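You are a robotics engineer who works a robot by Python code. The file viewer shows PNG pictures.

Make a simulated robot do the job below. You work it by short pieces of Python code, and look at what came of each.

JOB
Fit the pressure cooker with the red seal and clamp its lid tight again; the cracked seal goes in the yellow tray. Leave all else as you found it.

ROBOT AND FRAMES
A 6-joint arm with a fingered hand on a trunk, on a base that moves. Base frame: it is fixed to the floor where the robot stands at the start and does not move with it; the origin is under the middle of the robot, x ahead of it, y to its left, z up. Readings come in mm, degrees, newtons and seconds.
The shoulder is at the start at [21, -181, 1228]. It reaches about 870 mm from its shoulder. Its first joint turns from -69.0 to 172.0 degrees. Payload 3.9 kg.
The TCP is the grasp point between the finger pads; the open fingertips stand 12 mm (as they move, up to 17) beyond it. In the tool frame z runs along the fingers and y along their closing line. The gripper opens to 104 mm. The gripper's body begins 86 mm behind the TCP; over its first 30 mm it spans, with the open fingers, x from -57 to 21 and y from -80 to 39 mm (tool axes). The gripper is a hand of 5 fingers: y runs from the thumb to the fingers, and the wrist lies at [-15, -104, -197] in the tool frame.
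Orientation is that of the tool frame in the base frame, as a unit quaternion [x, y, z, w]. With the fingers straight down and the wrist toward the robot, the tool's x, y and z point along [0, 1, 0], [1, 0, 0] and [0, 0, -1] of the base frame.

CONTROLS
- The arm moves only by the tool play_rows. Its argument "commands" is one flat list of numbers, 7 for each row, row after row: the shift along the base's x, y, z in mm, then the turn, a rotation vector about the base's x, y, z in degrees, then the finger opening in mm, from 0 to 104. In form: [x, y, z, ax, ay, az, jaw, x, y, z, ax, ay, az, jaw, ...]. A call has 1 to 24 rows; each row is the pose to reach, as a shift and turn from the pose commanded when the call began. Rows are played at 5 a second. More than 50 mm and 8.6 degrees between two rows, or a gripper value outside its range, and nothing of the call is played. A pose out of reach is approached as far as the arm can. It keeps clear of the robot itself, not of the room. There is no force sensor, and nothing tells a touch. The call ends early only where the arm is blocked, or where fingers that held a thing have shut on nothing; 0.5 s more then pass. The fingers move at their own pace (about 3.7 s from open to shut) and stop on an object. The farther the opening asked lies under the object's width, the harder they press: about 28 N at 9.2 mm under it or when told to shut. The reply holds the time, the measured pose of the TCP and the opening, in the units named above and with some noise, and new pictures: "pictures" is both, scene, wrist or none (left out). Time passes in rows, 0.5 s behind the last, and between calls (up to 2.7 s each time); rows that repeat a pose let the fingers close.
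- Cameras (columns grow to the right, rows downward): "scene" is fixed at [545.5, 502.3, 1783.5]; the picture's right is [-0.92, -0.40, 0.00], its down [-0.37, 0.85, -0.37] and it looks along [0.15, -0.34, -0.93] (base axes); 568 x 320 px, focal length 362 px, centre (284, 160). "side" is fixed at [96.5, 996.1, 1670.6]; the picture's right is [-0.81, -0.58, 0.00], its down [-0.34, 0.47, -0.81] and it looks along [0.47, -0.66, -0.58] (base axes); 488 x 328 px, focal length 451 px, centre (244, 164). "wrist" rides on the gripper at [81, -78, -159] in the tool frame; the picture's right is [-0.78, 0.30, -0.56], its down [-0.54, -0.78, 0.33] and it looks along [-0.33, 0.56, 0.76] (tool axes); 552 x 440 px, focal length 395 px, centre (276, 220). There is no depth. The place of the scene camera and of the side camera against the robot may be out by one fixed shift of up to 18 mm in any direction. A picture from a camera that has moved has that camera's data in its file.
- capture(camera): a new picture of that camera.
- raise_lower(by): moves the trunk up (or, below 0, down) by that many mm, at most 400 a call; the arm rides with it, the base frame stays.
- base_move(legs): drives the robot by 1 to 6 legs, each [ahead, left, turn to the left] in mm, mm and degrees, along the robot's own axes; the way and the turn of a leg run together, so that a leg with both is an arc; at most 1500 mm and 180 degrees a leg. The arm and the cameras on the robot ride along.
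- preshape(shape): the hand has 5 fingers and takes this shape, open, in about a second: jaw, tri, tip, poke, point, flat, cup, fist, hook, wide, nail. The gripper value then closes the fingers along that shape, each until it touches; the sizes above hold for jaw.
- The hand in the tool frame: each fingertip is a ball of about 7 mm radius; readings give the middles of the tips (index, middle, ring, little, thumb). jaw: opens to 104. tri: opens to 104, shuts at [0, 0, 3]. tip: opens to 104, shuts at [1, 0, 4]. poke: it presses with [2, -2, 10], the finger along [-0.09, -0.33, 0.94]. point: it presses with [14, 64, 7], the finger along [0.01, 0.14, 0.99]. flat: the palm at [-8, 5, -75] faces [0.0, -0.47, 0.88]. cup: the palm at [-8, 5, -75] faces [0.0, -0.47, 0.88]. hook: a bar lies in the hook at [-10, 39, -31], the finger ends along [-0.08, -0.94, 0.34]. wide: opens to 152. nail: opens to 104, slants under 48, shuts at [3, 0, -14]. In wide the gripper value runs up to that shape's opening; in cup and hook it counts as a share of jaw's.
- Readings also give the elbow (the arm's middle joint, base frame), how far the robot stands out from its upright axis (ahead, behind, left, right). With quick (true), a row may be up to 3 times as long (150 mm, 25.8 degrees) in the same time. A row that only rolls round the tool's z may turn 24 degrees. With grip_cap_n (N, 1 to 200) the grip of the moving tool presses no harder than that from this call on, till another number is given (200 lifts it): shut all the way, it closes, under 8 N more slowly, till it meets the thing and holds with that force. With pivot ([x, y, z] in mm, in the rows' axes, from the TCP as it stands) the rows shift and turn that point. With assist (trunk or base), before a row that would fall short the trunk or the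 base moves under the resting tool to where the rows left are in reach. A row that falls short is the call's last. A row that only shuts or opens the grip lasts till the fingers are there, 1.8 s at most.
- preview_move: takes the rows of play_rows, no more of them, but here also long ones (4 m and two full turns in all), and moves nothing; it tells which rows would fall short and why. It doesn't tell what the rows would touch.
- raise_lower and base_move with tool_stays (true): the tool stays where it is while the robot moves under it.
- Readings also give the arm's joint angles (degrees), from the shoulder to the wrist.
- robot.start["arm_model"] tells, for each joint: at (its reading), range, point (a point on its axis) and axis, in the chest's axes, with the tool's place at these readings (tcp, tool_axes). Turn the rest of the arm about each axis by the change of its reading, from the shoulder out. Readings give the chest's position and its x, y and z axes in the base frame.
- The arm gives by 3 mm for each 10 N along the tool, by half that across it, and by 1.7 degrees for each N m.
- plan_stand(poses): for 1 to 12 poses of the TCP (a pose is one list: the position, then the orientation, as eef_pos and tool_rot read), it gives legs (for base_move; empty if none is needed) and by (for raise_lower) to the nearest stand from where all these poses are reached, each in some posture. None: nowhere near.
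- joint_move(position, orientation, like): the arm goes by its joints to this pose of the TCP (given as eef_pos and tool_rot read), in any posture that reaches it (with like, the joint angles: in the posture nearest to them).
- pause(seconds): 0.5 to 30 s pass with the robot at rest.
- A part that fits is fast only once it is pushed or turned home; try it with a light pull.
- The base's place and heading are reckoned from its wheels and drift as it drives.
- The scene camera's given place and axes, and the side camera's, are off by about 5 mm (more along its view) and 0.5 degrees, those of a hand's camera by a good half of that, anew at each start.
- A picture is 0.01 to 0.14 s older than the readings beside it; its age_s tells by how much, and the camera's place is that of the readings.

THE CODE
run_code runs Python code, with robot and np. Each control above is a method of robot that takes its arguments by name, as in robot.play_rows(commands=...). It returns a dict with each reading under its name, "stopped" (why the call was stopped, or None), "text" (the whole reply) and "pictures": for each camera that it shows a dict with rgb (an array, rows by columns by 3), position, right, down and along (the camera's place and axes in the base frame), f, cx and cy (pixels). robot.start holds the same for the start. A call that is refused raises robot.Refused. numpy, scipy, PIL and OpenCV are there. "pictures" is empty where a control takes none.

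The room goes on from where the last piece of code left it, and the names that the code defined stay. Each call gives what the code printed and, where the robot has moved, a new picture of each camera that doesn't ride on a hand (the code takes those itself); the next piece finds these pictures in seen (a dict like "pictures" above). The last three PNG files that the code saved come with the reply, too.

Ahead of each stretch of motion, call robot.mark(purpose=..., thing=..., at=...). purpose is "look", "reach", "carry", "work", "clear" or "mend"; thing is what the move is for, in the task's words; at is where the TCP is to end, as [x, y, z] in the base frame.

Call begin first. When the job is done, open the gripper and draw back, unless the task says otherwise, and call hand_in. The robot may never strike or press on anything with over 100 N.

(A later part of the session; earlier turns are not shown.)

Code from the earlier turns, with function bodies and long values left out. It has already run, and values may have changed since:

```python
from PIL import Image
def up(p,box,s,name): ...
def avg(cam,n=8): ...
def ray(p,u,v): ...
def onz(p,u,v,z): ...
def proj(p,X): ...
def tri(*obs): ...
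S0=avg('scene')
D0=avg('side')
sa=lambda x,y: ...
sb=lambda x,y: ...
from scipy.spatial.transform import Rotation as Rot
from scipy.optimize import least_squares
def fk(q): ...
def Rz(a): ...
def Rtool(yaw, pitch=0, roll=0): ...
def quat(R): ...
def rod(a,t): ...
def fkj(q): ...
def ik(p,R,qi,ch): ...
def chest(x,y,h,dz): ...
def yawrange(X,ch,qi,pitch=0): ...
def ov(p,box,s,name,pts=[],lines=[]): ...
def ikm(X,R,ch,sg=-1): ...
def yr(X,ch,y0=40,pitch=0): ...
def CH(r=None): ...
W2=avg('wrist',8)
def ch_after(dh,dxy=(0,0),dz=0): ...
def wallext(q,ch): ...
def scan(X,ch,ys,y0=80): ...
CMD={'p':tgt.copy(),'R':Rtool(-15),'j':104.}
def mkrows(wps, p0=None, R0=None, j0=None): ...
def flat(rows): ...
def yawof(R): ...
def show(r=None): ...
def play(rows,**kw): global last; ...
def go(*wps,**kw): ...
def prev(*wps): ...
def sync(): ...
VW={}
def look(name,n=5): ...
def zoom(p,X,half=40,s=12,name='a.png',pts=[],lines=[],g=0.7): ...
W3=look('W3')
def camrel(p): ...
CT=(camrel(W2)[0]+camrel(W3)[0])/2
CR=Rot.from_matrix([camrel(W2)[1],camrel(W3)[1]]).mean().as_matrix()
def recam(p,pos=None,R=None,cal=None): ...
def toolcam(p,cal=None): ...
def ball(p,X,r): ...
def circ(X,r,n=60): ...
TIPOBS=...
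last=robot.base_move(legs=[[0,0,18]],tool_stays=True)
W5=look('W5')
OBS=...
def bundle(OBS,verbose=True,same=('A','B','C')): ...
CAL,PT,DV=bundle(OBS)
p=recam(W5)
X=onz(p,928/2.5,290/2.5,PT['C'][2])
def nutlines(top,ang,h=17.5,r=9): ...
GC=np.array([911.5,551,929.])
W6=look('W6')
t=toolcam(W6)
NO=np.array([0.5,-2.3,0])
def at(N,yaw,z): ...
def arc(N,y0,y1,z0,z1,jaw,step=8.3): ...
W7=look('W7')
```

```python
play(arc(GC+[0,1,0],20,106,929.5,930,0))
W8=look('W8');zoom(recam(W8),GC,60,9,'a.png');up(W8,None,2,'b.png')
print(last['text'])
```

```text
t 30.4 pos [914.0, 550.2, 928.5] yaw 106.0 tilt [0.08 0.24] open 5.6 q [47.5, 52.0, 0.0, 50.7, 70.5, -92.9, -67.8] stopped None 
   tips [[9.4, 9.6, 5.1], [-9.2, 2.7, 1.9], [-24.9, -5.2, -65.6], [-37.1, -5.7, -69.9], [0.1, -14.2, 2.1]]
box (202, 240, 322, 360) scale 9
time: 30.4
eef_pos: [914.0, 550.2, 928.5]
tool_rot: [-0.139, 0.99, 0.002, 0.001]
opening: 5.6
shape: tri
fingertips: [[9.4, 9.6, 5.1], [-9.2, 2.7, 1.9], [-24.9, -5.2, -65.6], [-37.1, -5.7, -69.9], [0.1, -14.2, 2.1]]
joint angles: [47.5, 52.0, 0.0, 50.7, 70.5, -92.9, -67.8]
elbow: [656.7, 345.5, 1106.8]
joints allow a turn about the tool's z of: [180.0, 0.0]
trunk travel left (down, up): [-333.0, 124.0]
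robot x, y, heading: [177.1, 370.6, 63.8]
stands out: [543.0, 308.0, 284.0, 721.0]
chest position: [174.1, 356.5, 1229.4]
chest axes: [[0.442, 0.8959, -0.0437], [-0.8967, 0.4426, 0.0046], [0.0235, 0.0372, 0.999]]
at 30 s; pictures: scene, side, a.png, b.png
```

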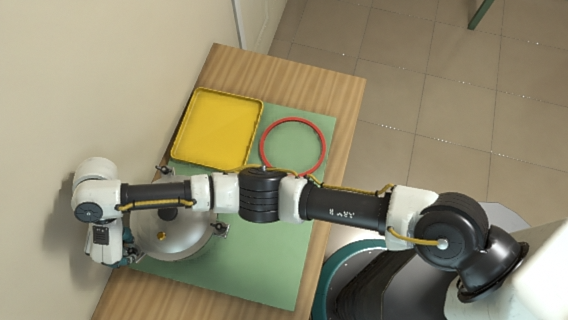

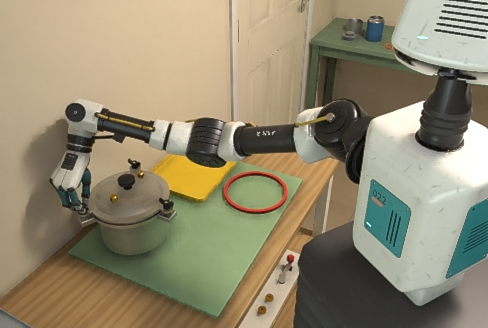

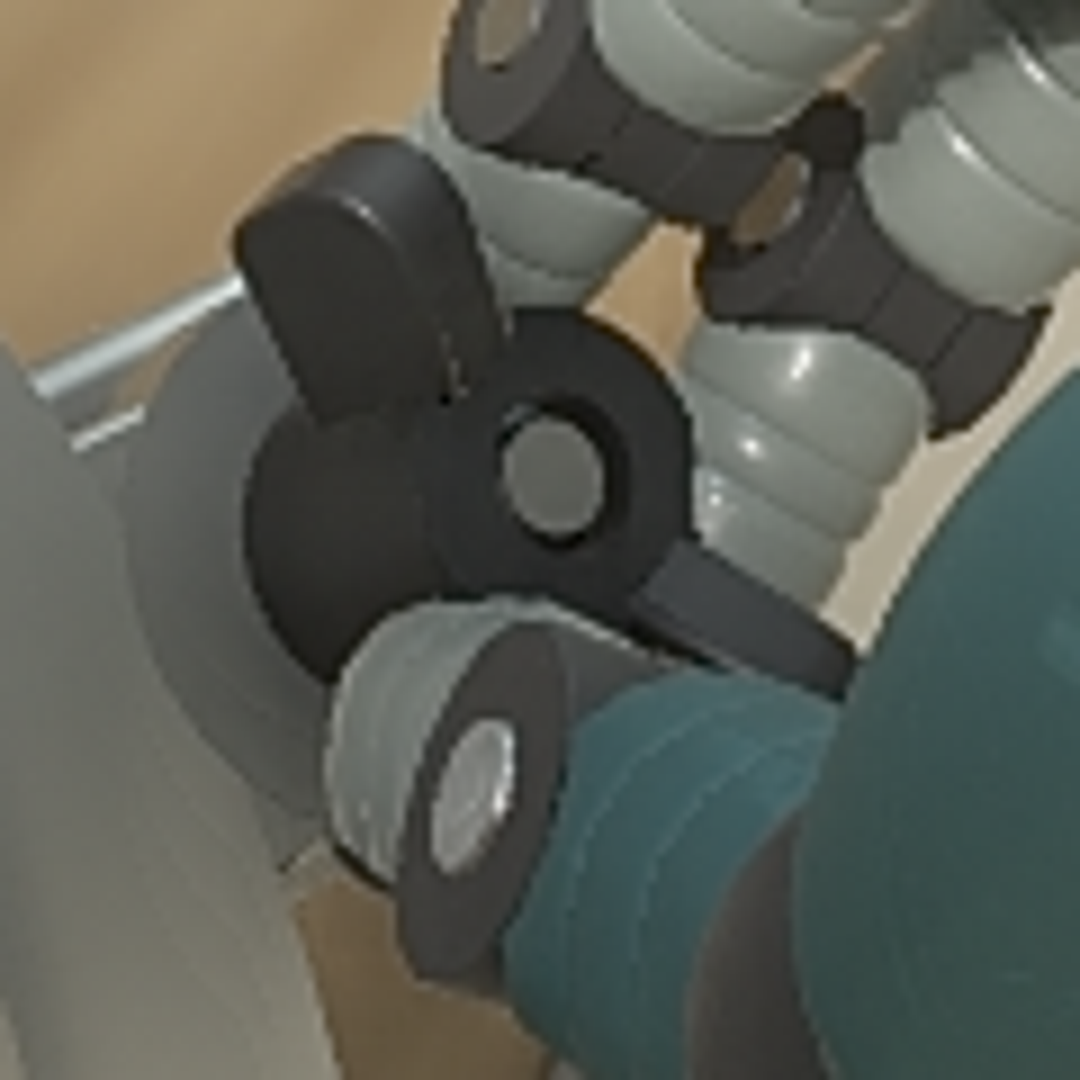

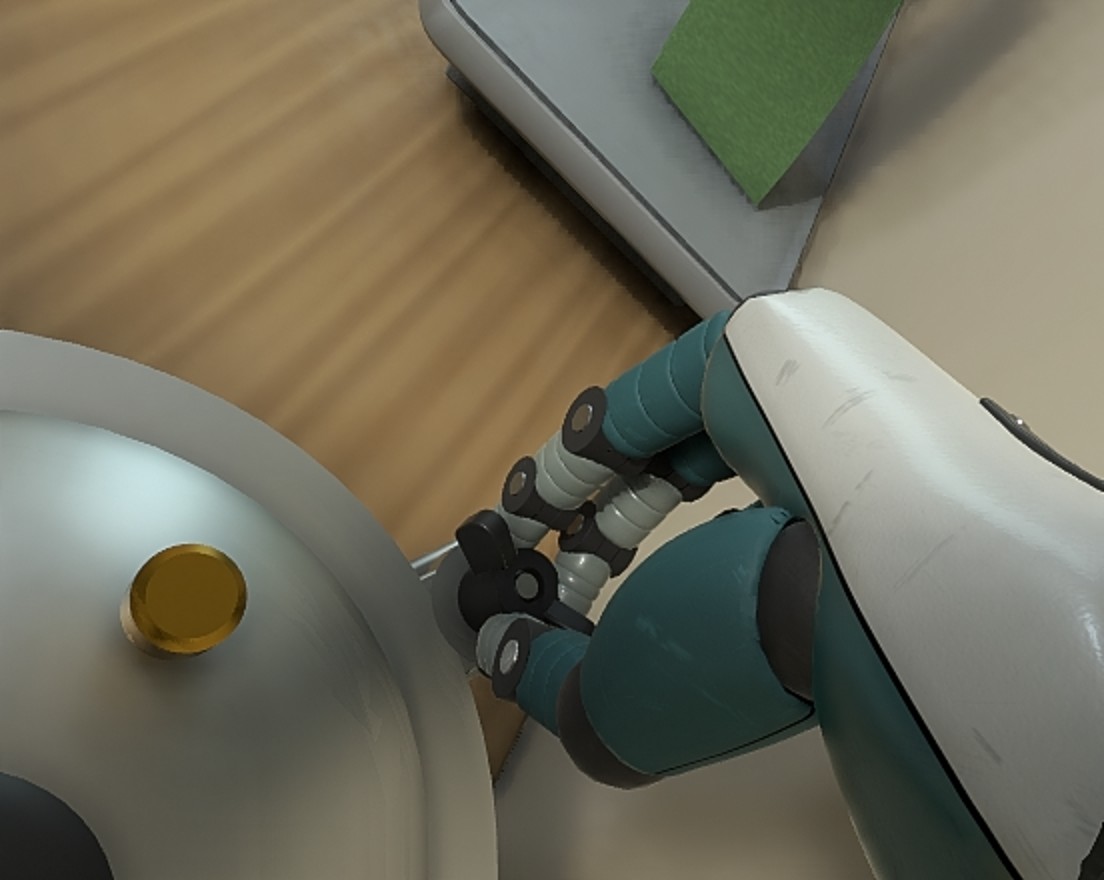

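```python
def rpose(p):
    Rr=Rot.from_quat(p['r']['tool_rot']);return np.array(p['r']['eef_pos'],float),Rot.concatenate([Rr,Rot.from_matrix(p['cmd']['R'])]).mean([.7,.3]).as_matrix()
def recam(p,pos=None,R=None,cal=None):
    cal=CAL if cal is None else cal
    if pos is None:pos,R=rpose(p)
    M=R@Rot.from_rotvec(cal[3:],degrees=True).as_matrix()@CR
    q=dict(p);q.update(position=pos+R@(CT+cal[:3]),right=M[:,0],down=M[:,1],along=M[:,2]);return q
def bundle(OBS,verbose=True,same=('A','B','C')):
    vs=sorted({o[0] for o in OBS});ps=sorted({o[1] for o in OBS});RP={v:rpose(VW[v]) for v in vs}
    X0=[]
    for n in ps:
        o=[o for o in OBS if o[1]==n][0];X0.append(onz(recam(VW[o[0]]),o[2],o[3],770 if n[0].islower() else 930))
    def res(x):
        cal=x[:6];dv=x[6:6+6*len(vs)].reshape(-1,6);X=x[6+6*len(vs):].reshape(-1,3)
        r=[cal[:3]/2.5,cal[3:]/.3,(dv[:,:3]/.6).ravel(),(dv[:,3:]/.15).ravel()]
        cams={v:recam(VW[v],RP[v][0]+d[:3],Rot.from_rotvec(d[3:],degrees=True).as_matrix()@RP[v][1],cal) for v,d in zip(vs,dv)}
        for v,n,u,w,s in OBS:r.append((proj(cams[v],X[ps.index(n)])-[u,w])/s)
        t=toolcam(W2,cal)
        for P,u,w in TIPOBS:r.append((proj(t,P)-[u,w])/1.5)
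        z=[X[ps.index(n)][2] for n in ps if n[0] in same]
        r.append((np.array(z)-np.mean(z))/.3)
        return np.concatenate(r)
    s=least_squares(res,np.r_[np.zeros(6+6*len(vs)),np.ravel(X0)])
    sd=np.sqrt(np.diag(np.linalg.pinv(s.jac.T@s.jac)));k=6+6*len(vs)
    out=dict(zip(ps,s.x[k:].reshape(-1,3)))
    if verbose:
        print('cost',s.cost,'cal',s.x[:6],sd[:6])
        for n,e in zip(ps,sd[k:].reshape(-1,3)):print(n,out[n],e)
    return s.x[:6],out,dict(zip(vs,s.x[6:k].reshape(-1,6)))
OBS+=[('W6','C',207+545/9,235+555/9,.3),('W7','C',204+536/9,239+482/9,.3),('W8','C',202+553/9,240+477/9,.3),('W7','mat',322/2,492/2,1.2),('W8','Y',189/2,596/2,.6),('W2','Y',667/2.5,714/2.5,.6)]
CAL,PT,DV=bundle(OBS);print(DV)
for o in OBS:
    if o[1]=='C':
        p=VW[o[0]];print(o[0],onz(recam(p),o[2],o[3],PT['C'][2]),'in tool',onz(toolcam(p),o[2],o[3],p['r']['eef_pos'][2]-PT['C'][2]),'read-cmd',p['r']['eef_pos']-p['cmd']['p'])
go((CMD['p']+[0,0,3.5],None,0))
W9=look('W9');zoom(toolcam(W9),[0,0,0],60,9,'a.png')
```

```text
cost 10.23190672589365 cal [-1.6   1.21 -0.72 -0.05  0.06 -0.2 ] [0.98 0.95 1.2  0.21 0.21 0.25]
B [943.61 344.33 930.6 ] [1.09 2.51 0.97]
C [912.22 548.21 930.6 ] [0.31 0.33 0.87]
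Y [860.45 491.1  945.74] [0.61 0.59 1.15]
mat [963.76 597.19 769.24] [1.19 0.89 3.83]
tab [1107.63 -174.04  753.07] [13.7  62.84 28.71]
{'W2': array([-0.44,  0.49, -0.35,  0.04,  0.08,  0.04]), 'W3': array([ 1.01, -0.58,  0.23, -0.02, -0.05, -0.03]), 'W4': array([-0.3 , -0.13,  0.06, -0.01,  0.02,  0.  ]), 'W5': array([-0.06, -0.38,  0.33, -0.03, -0.02,  0.03]), 'W6': array([-0.49,  0.08,  0.09, -0.  , -0.  ,  0.  ]), 'W7': array([-0.59,  0.58, -0.51,  0.01, -0.  ,  0.  ]), 'W8': array([ 0.88, -0.07,  0.15, -0.  ,  0.01,  0.01])}
W2 [913.08 547.35 930.6 ] in tool [33.83 77.78 90.1 ] read-cmd [-0.4 -0.6  0.7]
W3 [911.07 548.97 930.6 ] in tool [ 2.3   1.25 53.8 ] read-cmd [-0.4 -1.9 -0.6]
W4 [912.56 548.38 930.6 ] in tool [ 3.48  0.27 52.6 ] read-cmd [ 1.1 -4.2 -1.8]
W5 [912.37 548.82 930.6 ] in tool [ 0.85 -1.07 20.6 ] read-cmd [ 1.  -2.6 -1.8]
W6 [912.76 548.19 930.6 ] in tool [ 1.25 -2.41 -3.6 ] read-cmd [ 1.  -5.5 -2. ]
W7 [913.17 547.44 930.6 ] in tool [ 2.78 -0.5  -1.2 ] read-cmd [ 0.77 -6.32 -0.1 ]
W8 [911.25 548.19 930.6 ] in tool [ 3.19 -1.16 -2.1 ] read-cmd [ 2.65 -4.15 -1.5 ]
t 31.0 pos [914.0, 549.8, 928.7] yaw 106.1 tilt [0.1  0.13] open 5.2 q [47.2, 52.1, 0.0, 51.3, 70.8, -93.0, -67.4] stopped None 
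   tips [[9.4, 9.6, 5.1], [-10.2, 4.2, 2.8], [-24.9, -5.2, -65.6], [-37.1, -5.7, -69.9], [-0.6, -13.1, 2.3]]
box (207, 234, 327, 354) scale 9
at 31 s; pictures: scene, side, a.png
```

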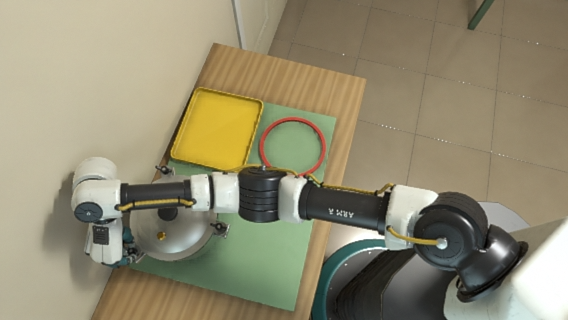

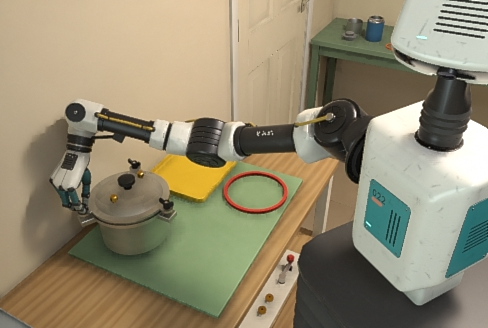

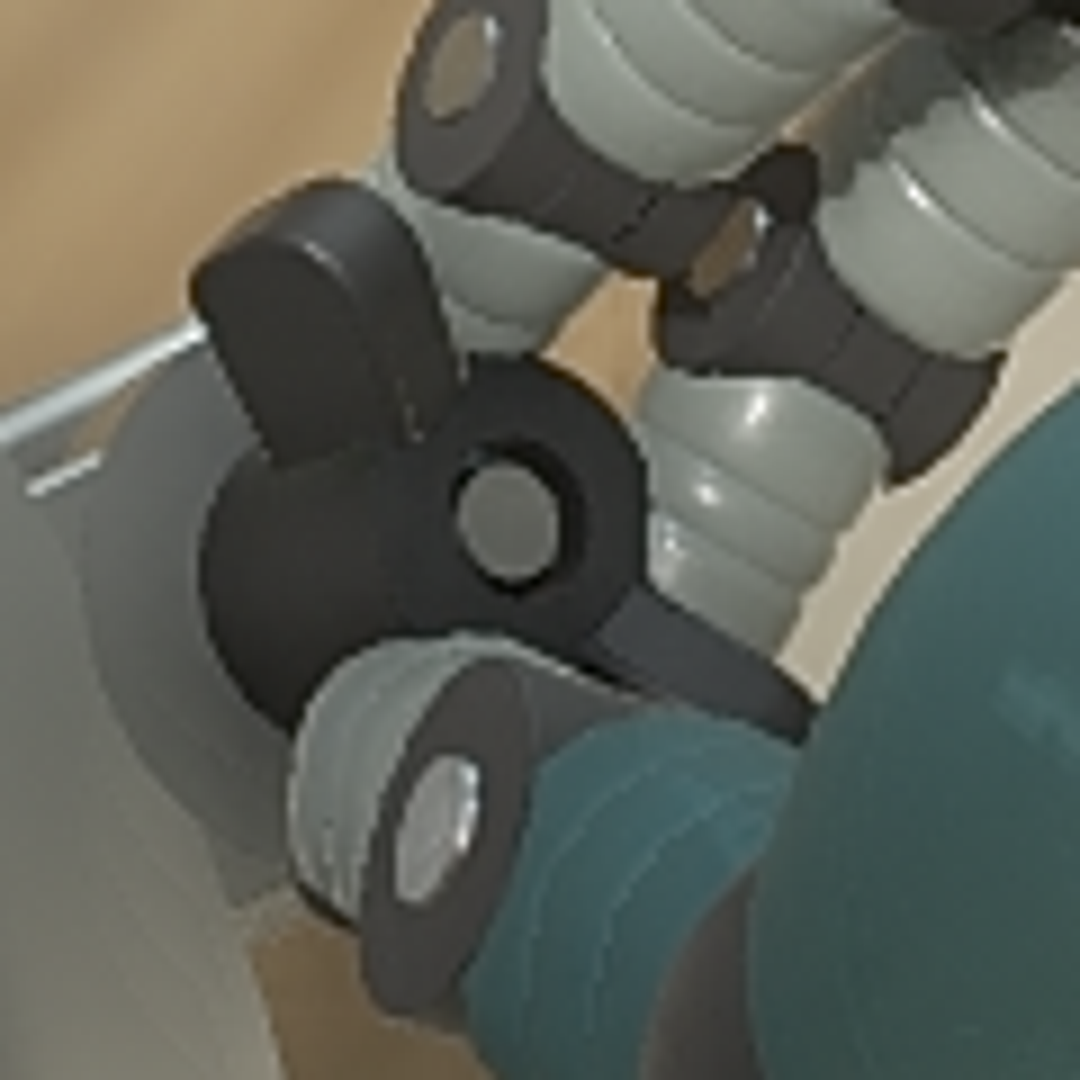

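```python
CMD['p']=CMD['p']+[1.1,-3.4,-1.6]
NO=np.array([1.3,-1.8,0]);NC=PT['C'].copy();ZG=927.5
def regrip(N,y,z,zup=953,op=28):
    y0=yawof(CMD['R']);sg=np.sign(y-y0)
    rows=mkrows([(None,None,op),([N[0],N[1],zup],y0+sg*6,None,14),(None,y-sg*8,None,40,17),(at(N,y,z+12),y,None,20),(at(N,y,z),None,None,7),(None,None,0)])
    return play(rows)
def hand(name,f='a.png'):
    p=look(name);zoom(toolcam(p),[0,0,0],60,8,f);return p
robot.mark(purpose='work',thing='left far wing nut',at=[912,548,928])
regrip(NC,-69,ZG)
hand('W10','b.png')
play(arc(NC,-69,107,ZG,ZG+4,0))
hand('W11');
```

```text
t 37.1 pos [909.8, 545.9, 929.3] yaw -69.0 tilt [-0.13  0.09] open 5.7 q [56.6, 27.3, 0.0, 40.8, -20.5, -109.4, 103.5] stopped None 
   tips [[9.5, 7.4, 3.1], [-7.7, 7.3, 3.4], [-24.6, -6.8, -59.9], [-36.2, -8.3, -65.4], [-1.1, -17.6, 3.4]]
box (207, 234, 327, 354) scale 8
t 42.0 pos [913.4, 551.0, 930.0] yaw 107.0 tilt [0.1  0.13] open 3.0 q [48.3, 51.8, 0.0, 50.1, 70.1, -93.6, -68.8] stopped None 
   tips [[10.2, 9.4, 5.6], [-8.7, 3.8, 3.1], [-24.5, -4.9, -64.8], [-37.2, -5.9, -70.4], [0.4, -14.9, 2.1]]
box (207, 234, 327, 354) scale 8
at 42 s; pictures: scene, side, b.png, a.png
```

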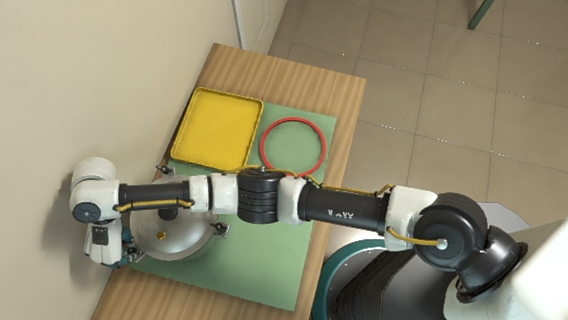

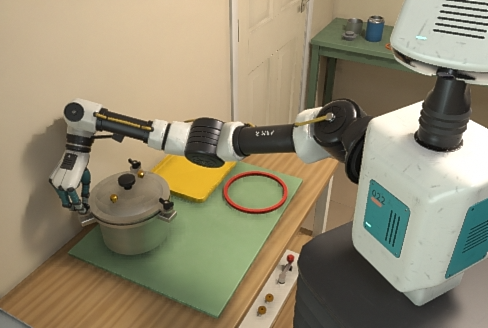

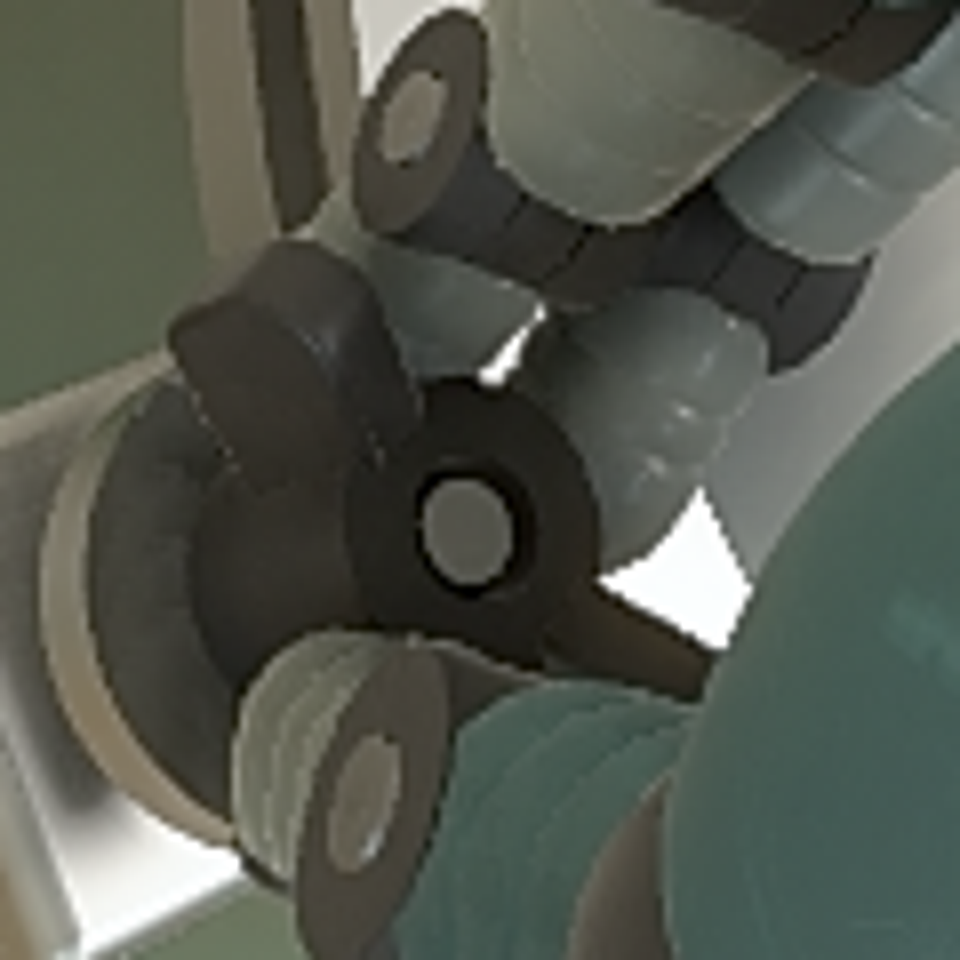

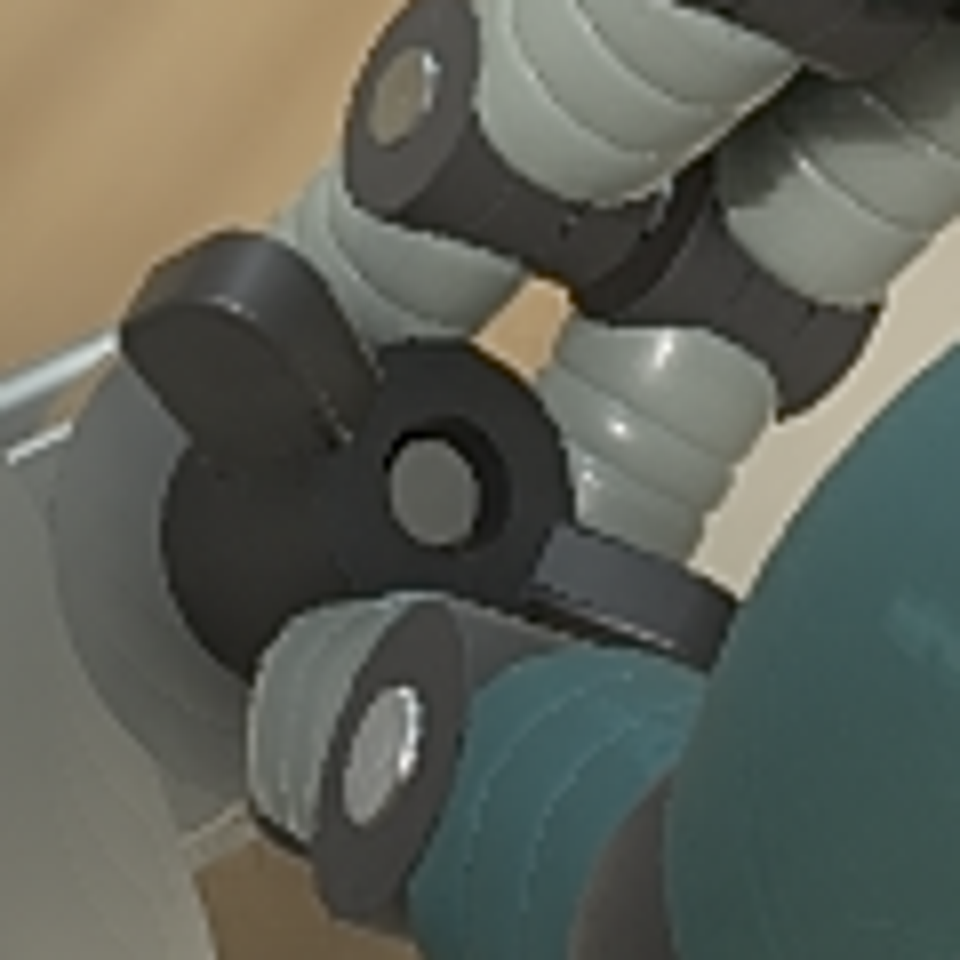

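```python
go((CMD['p']+[0,0,3],None,0))
hand('W12');
```

```text
t 42.6 pos [913.2, 550.5, 930.1] yaw 107.0 tilt [-0.02  0.11] open 2.3 q [47.9, 52.0, 0.0, 50.8, 70.4, -93.8, -68.3] stopped None 
   tips [[10.2, 9.4, 5.6], [-9.9, 4.0, 3.2], [-24.5, -4.9, -64.8], [-37.2, -5.9, -70.4], [-1.5, -14.8, 2.3]]
box (207, 234, 327, 354) scale 8
at 43 s; pictures: scene, side, a.png
```

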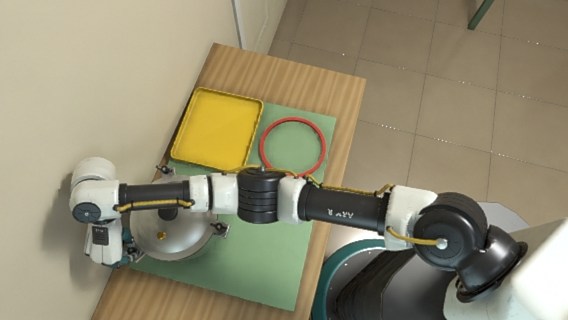

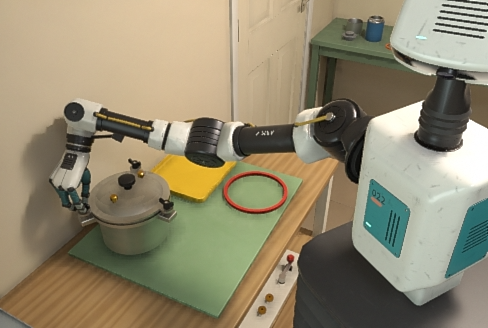

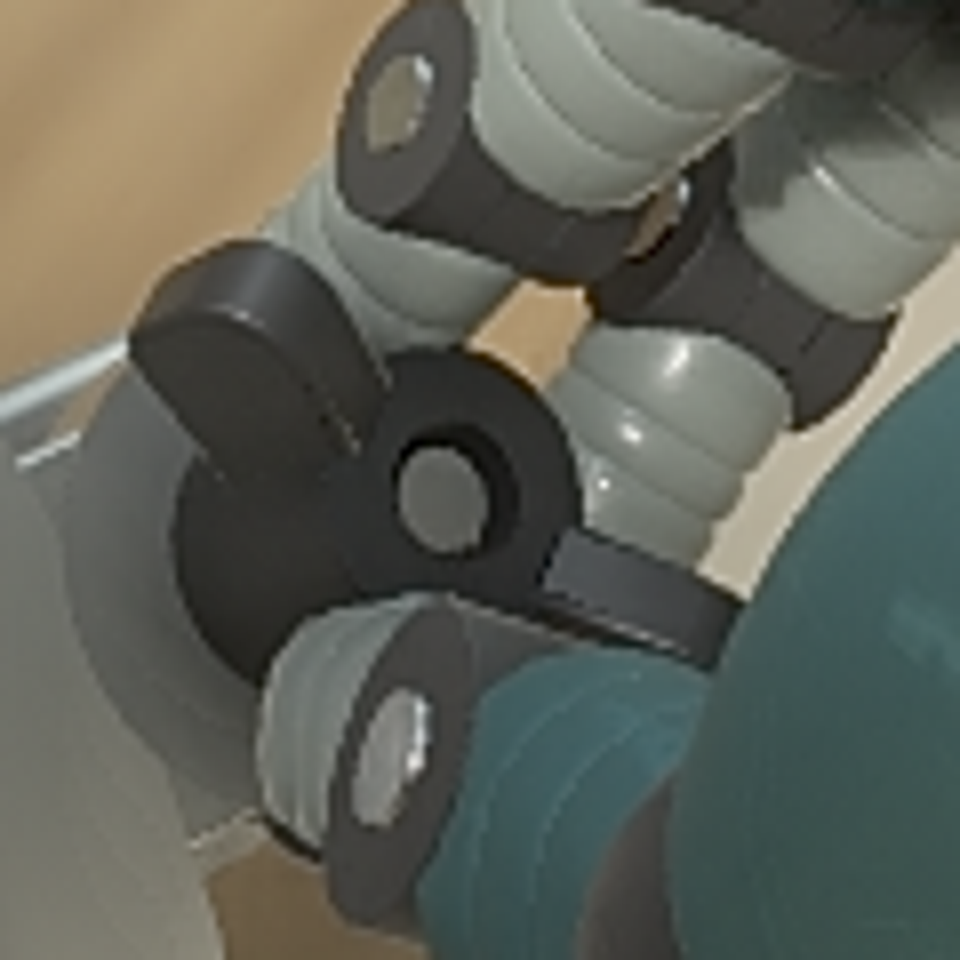

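```python
def unstroke(N,z,y0=-69,y1=107,pull=5):
    rows=arc(N,y0,y1,z,z+1.5,0);n=len(rows)
    rows=[(P+[0,0,(pull-1.5)*max(0,(i-(n-7))/6)],Q,J) for i,(P,Q,J) in enumerate(rows)]
    return play(rows)
regrip(NC,-69,ZG+1)
unstroke(NC,ZG+1,pull=6)
hand('W13');
```

```text
t 48.7 pos [911.2, 545.9, 928.8] yaw -69.0 tilt [-0.02  0.11] open 7.8 q [56.4, 27.4, 0.0, 41.2, -20.5, -109.6, 103.4] stopped None 
   tips [[10.1, 8.9, 4.4], [-10.3, 5.8, 3.2], [-24.9, -6.6, -60.1], [-36.2, -7.9, -68.1], [-1.2, -16.0, 2.5]]
t 54.0 pos [914.9, 550.9, 931.6] yaw 107.1 tilt [-0.02  0.11] open 3.0 q [48.7, 51.8, 0.0, 50.1, 70.1, -94.1, -68.6] stopped None 
   tips [[10.0, 11.0, 5.2], [-8.1, 1.0, 2.2], [-25.0, -3.5, -65.0], [-37.2, -5.9, -71.7], [-1.3, -12.6, 1.3]]
box (207, 234, 327, 354) scale 8
at 54 s; pictures: scene, side, a.png
```

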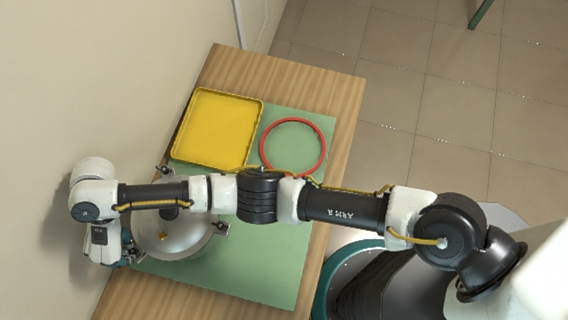

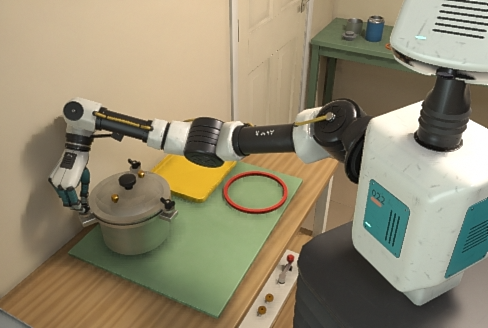

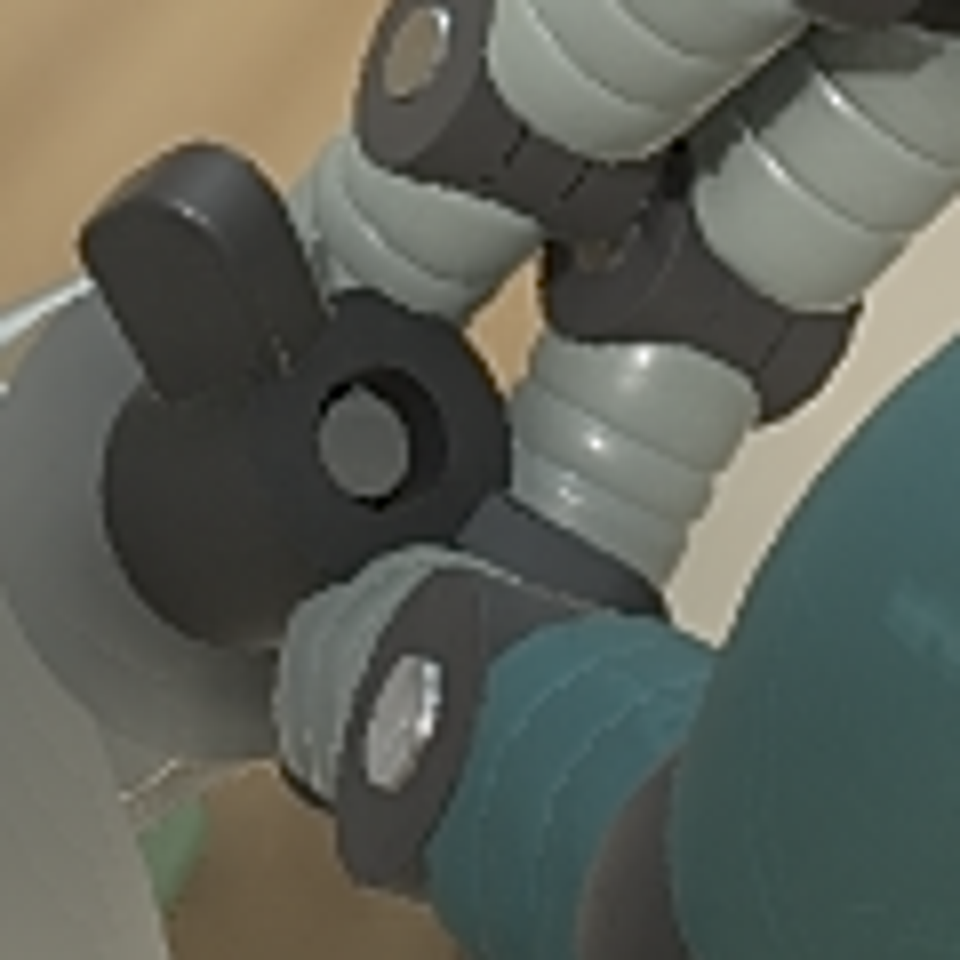

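```python
for v,u,w in[('W10',468,531),('W11',434,492),('W12',442,499),('W13',364,442)]:
    p=VW[v];print(v,onz(recam(p),207+u/8,234+w/8,930.6),onz(toolcam(p),207+u/8,234+w/8,p['r']['eef_pos'][2]-930.6))
D2=avg('side');S2=avg('scene')
def pair(p,q,box,s,name):
    a=ov(p,box,s,None);b=ov(q,box,s,None);im=Image.new('RGB',(a.width*2,a.height));im.paste(a,(0,0));im.paste(b,(a.width,0));im.save(name)
def blend(p,q,box,s,name):
    r=dict(p);a=np.asarray(p['rgb']).mean(2);b=np.asarray(q['rgb']).mean(2);r['rgb']=np.dstack([a,b,b]);ov(r,box,s,name)
blend(D0,D2,(60,140,200,270),7,'a.png');blend(S0,S2,(110,140,250,280),7,'b.png');up(VW['W13'],None,2,'c.png')
```

```text
W10 [908.99 549.34 930.6 ] [ 0.48 -3.5  -1.3 ]
W11 [911.05 548.03 930.6 ] [ 3.11 -2.14 -0.6 ]
W12 [911.54 547.67 930.6 ] [ 2.41 -2.22 -0.5 ]
W13 [907.71 547.7  930.6 ] [ 7.81 -0.94  1.  ]
at 54 s; pictures: a.png, b.png, c.png
```

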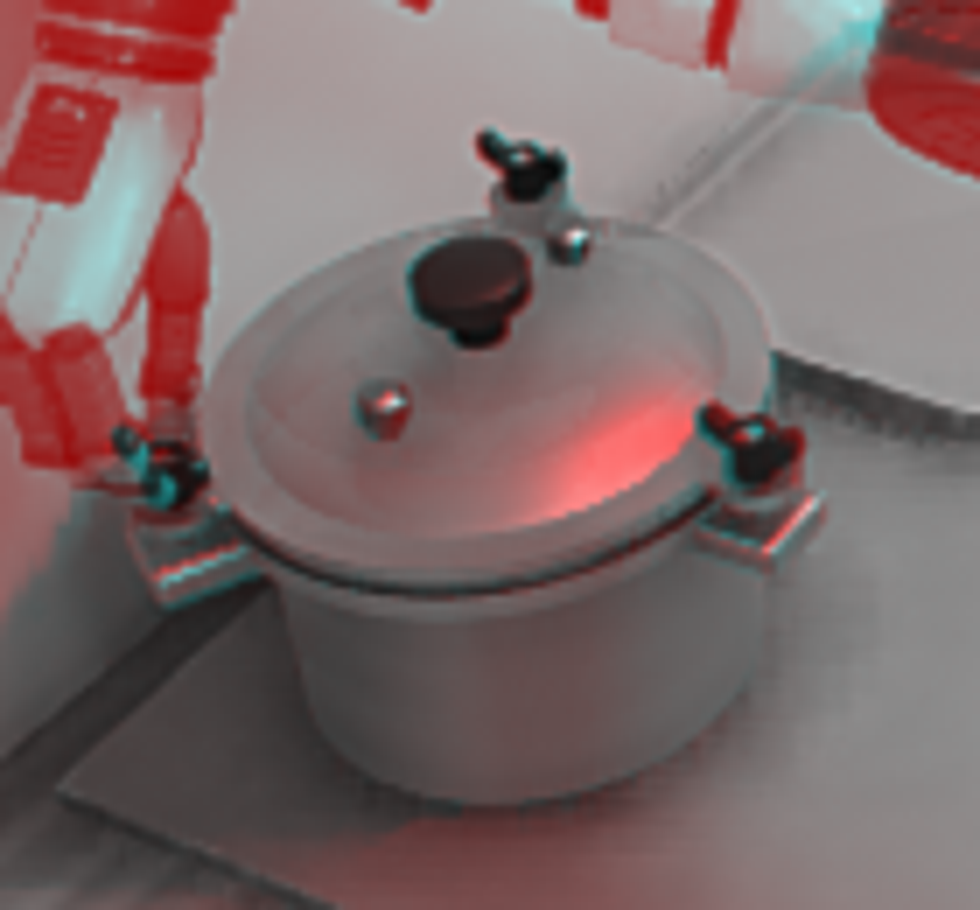

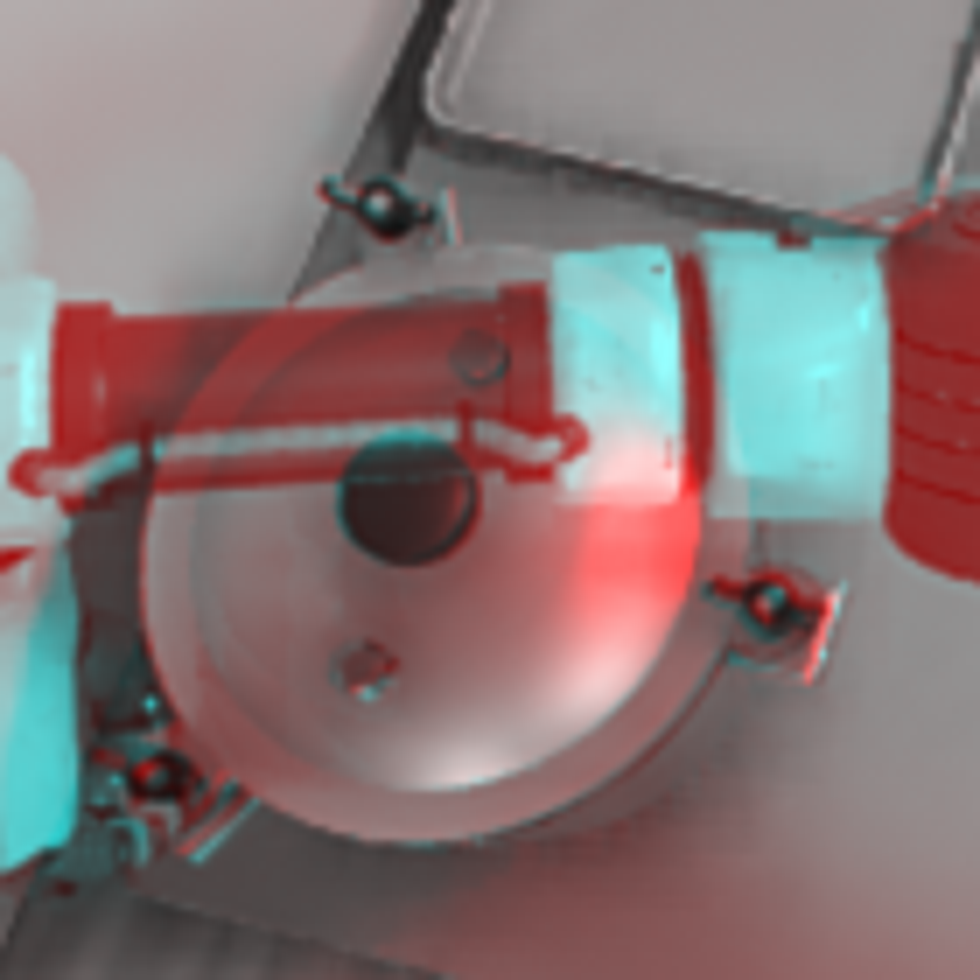

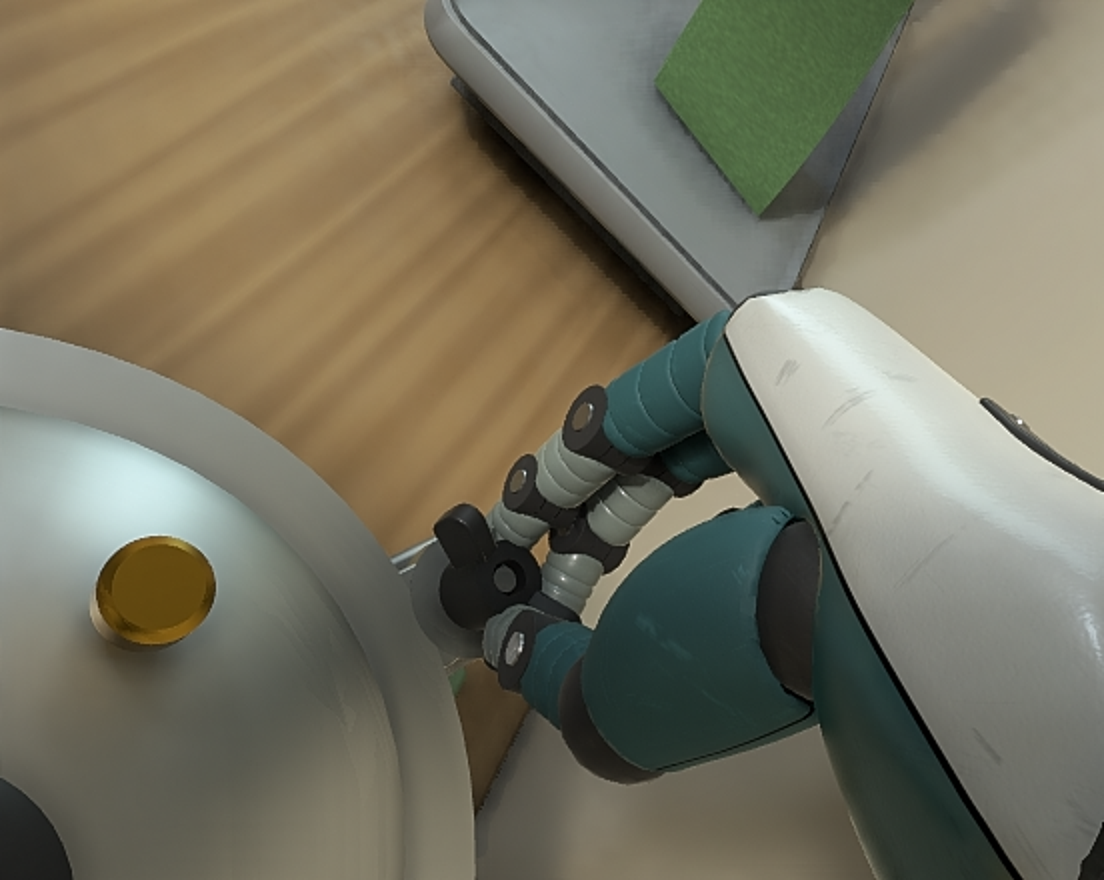

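```python
NC=np.array([908.2,548.5,930.6]);NO=np.array([-0.5,-1.5,0])
def regrip(N,y,z,zup=954,op=28,cap=10):
    y0=yawof(CMD['R']);sg=np.sign(y-y0)
    rows=mkrows([(None,None,op),([N[0],N[1],zup],y0+sg*6,None,14),(None,y-sg*8,None,40,17),(at(N,y,z+12),y,None,20),(at(N,y,z),None,None,7),(None,None,0)])
    return play(rows,grip_cap_n=cap)
regrip(NC,-69,ZG+1.5)
hand('W14','b.png')
unstroke(NC,ZG+1.5,pull=4.5)
hand('W15');
```

```text
t 59.9 pos [909.9, 545.5, 931.6] yaw -69.0 tilt [0.05 0.36] open 11.0 q [55.6, 27.5, 0.0, 43.0, -20.0, -110.7, 103.3] stopped None 
   tips [[7.5, 9.7, 3.7], [-8.7, 6.8, 3.8], [-24.8, -6.2, -60.3], [-36.3, -7.4, -65.7], [0.3, -18.1, 3.0]]
box (207, 234, 327, 354) scale 8
t 64.8 pos [907.0, 550.7, 931.8] yaw 106.8 tilt [-0.34 -0.05] open 9.6 q [45.6, 52.7, 0.0, 53.7, 72.5, -93.4, -66.3] stopped None 
   tips [[9.1, 10.2, 3.9], [-8.7, 6.8, 3.8], [-24.7, -4.0, -66.2], [-37.0, -4.8, -70.9], [0.1, -16.4, 1.7]]
box (207, 234, 327, 354) scale 8
at 65 s; pictures: scene, side, b.png, a.png
```

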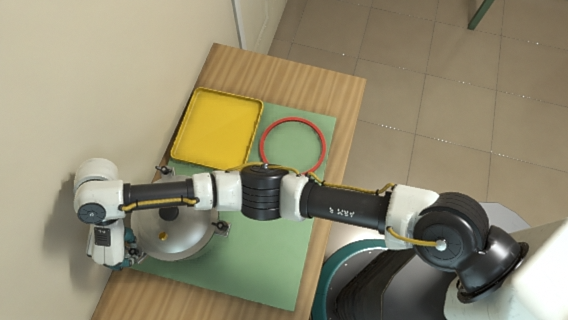

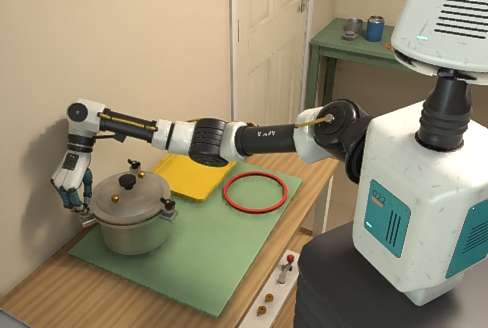

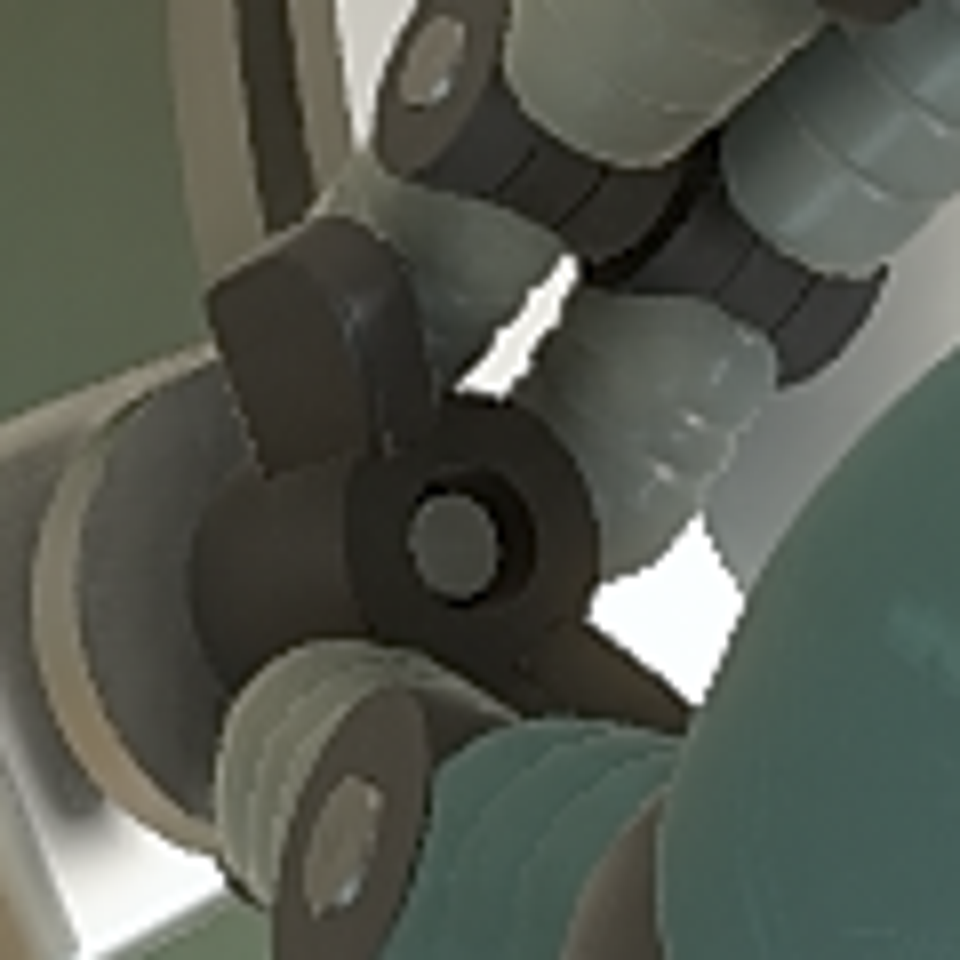

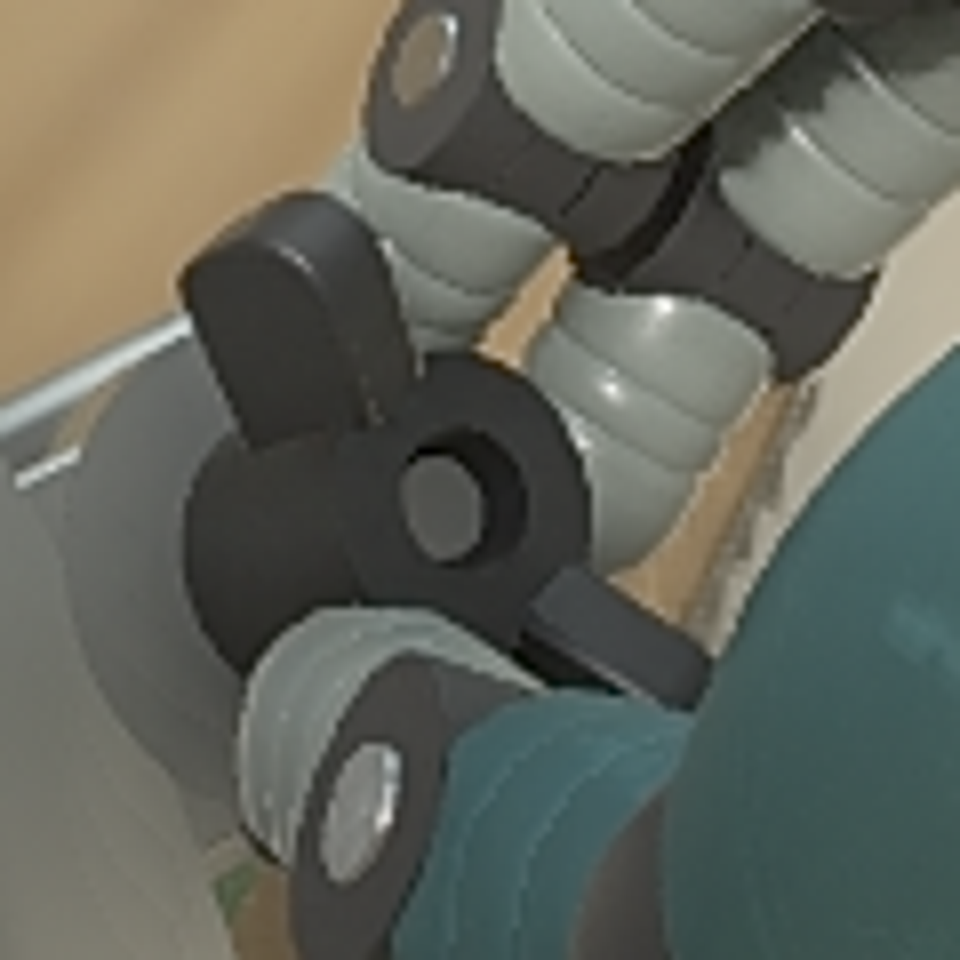

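```python
for v,u,w in[('W14',454,545),('W15',440,508)]:
    p=VW[v];print(v,onz(recam(p),207+u/8,234+w/8,930.6),onz(toolcam(p),207+u/8,234+w/8,p['r']['eef_pos'][2]-930.6),p['r']['eef_pos']-p['cmd']['p'])
regrip(NC,-71,ZG+1.5)
hand('W16','b.png')
unstroke(NC,ZG+1.5,-71,108,pull=5.5)
hand('W17');
```

```text
W14 [908.49 548.9  930.6 ] [-0.09 -3.68  1.  ] [ 0.7  -1.78  2.6 ]
W15 [906.13 548.36 930.6 ] [ 1.51 -1.99  1.2 ] [-0.28  0.91 -1.7 ]
t 70.7 pos [909.7, 547.1, 929.9] yaw -71.0 tilt [-0.02  0.11] open 10.3 q [57.3, 27.1, 0.0, 39.9, -20.5, -110.2, 105.1] stopped None 
   tips [[8.0, 9.2, 4.1], [-9.5, 8.6, 4.3], [-25.1, -7.4, -61.4], [-36.1, -7.7, -67.0], [-0.7, -16.2, 3.3]]
box (207, 234, 327, 354) scale 8
t 75.5 pos [908.6, 549.7, 931.2] yaw 108.1 tilt [-0.24  0.08] open 8.2 q [46.1, 52.6, 0.0, 53.0, 72.4, -94.2, -67.7] stopped None 
   tips [[10.0, 9.1, 5.3], [-9.1, 9.3, 5.8], [-25.1, -4.0, -66.8], [-36.6, -5.8, -70.0], [-0.4, -15.1, 1.9]]
box (207, 234, 327, 354) scale 8
at 76 s; pictures: scene, side, b.png, a.png
```

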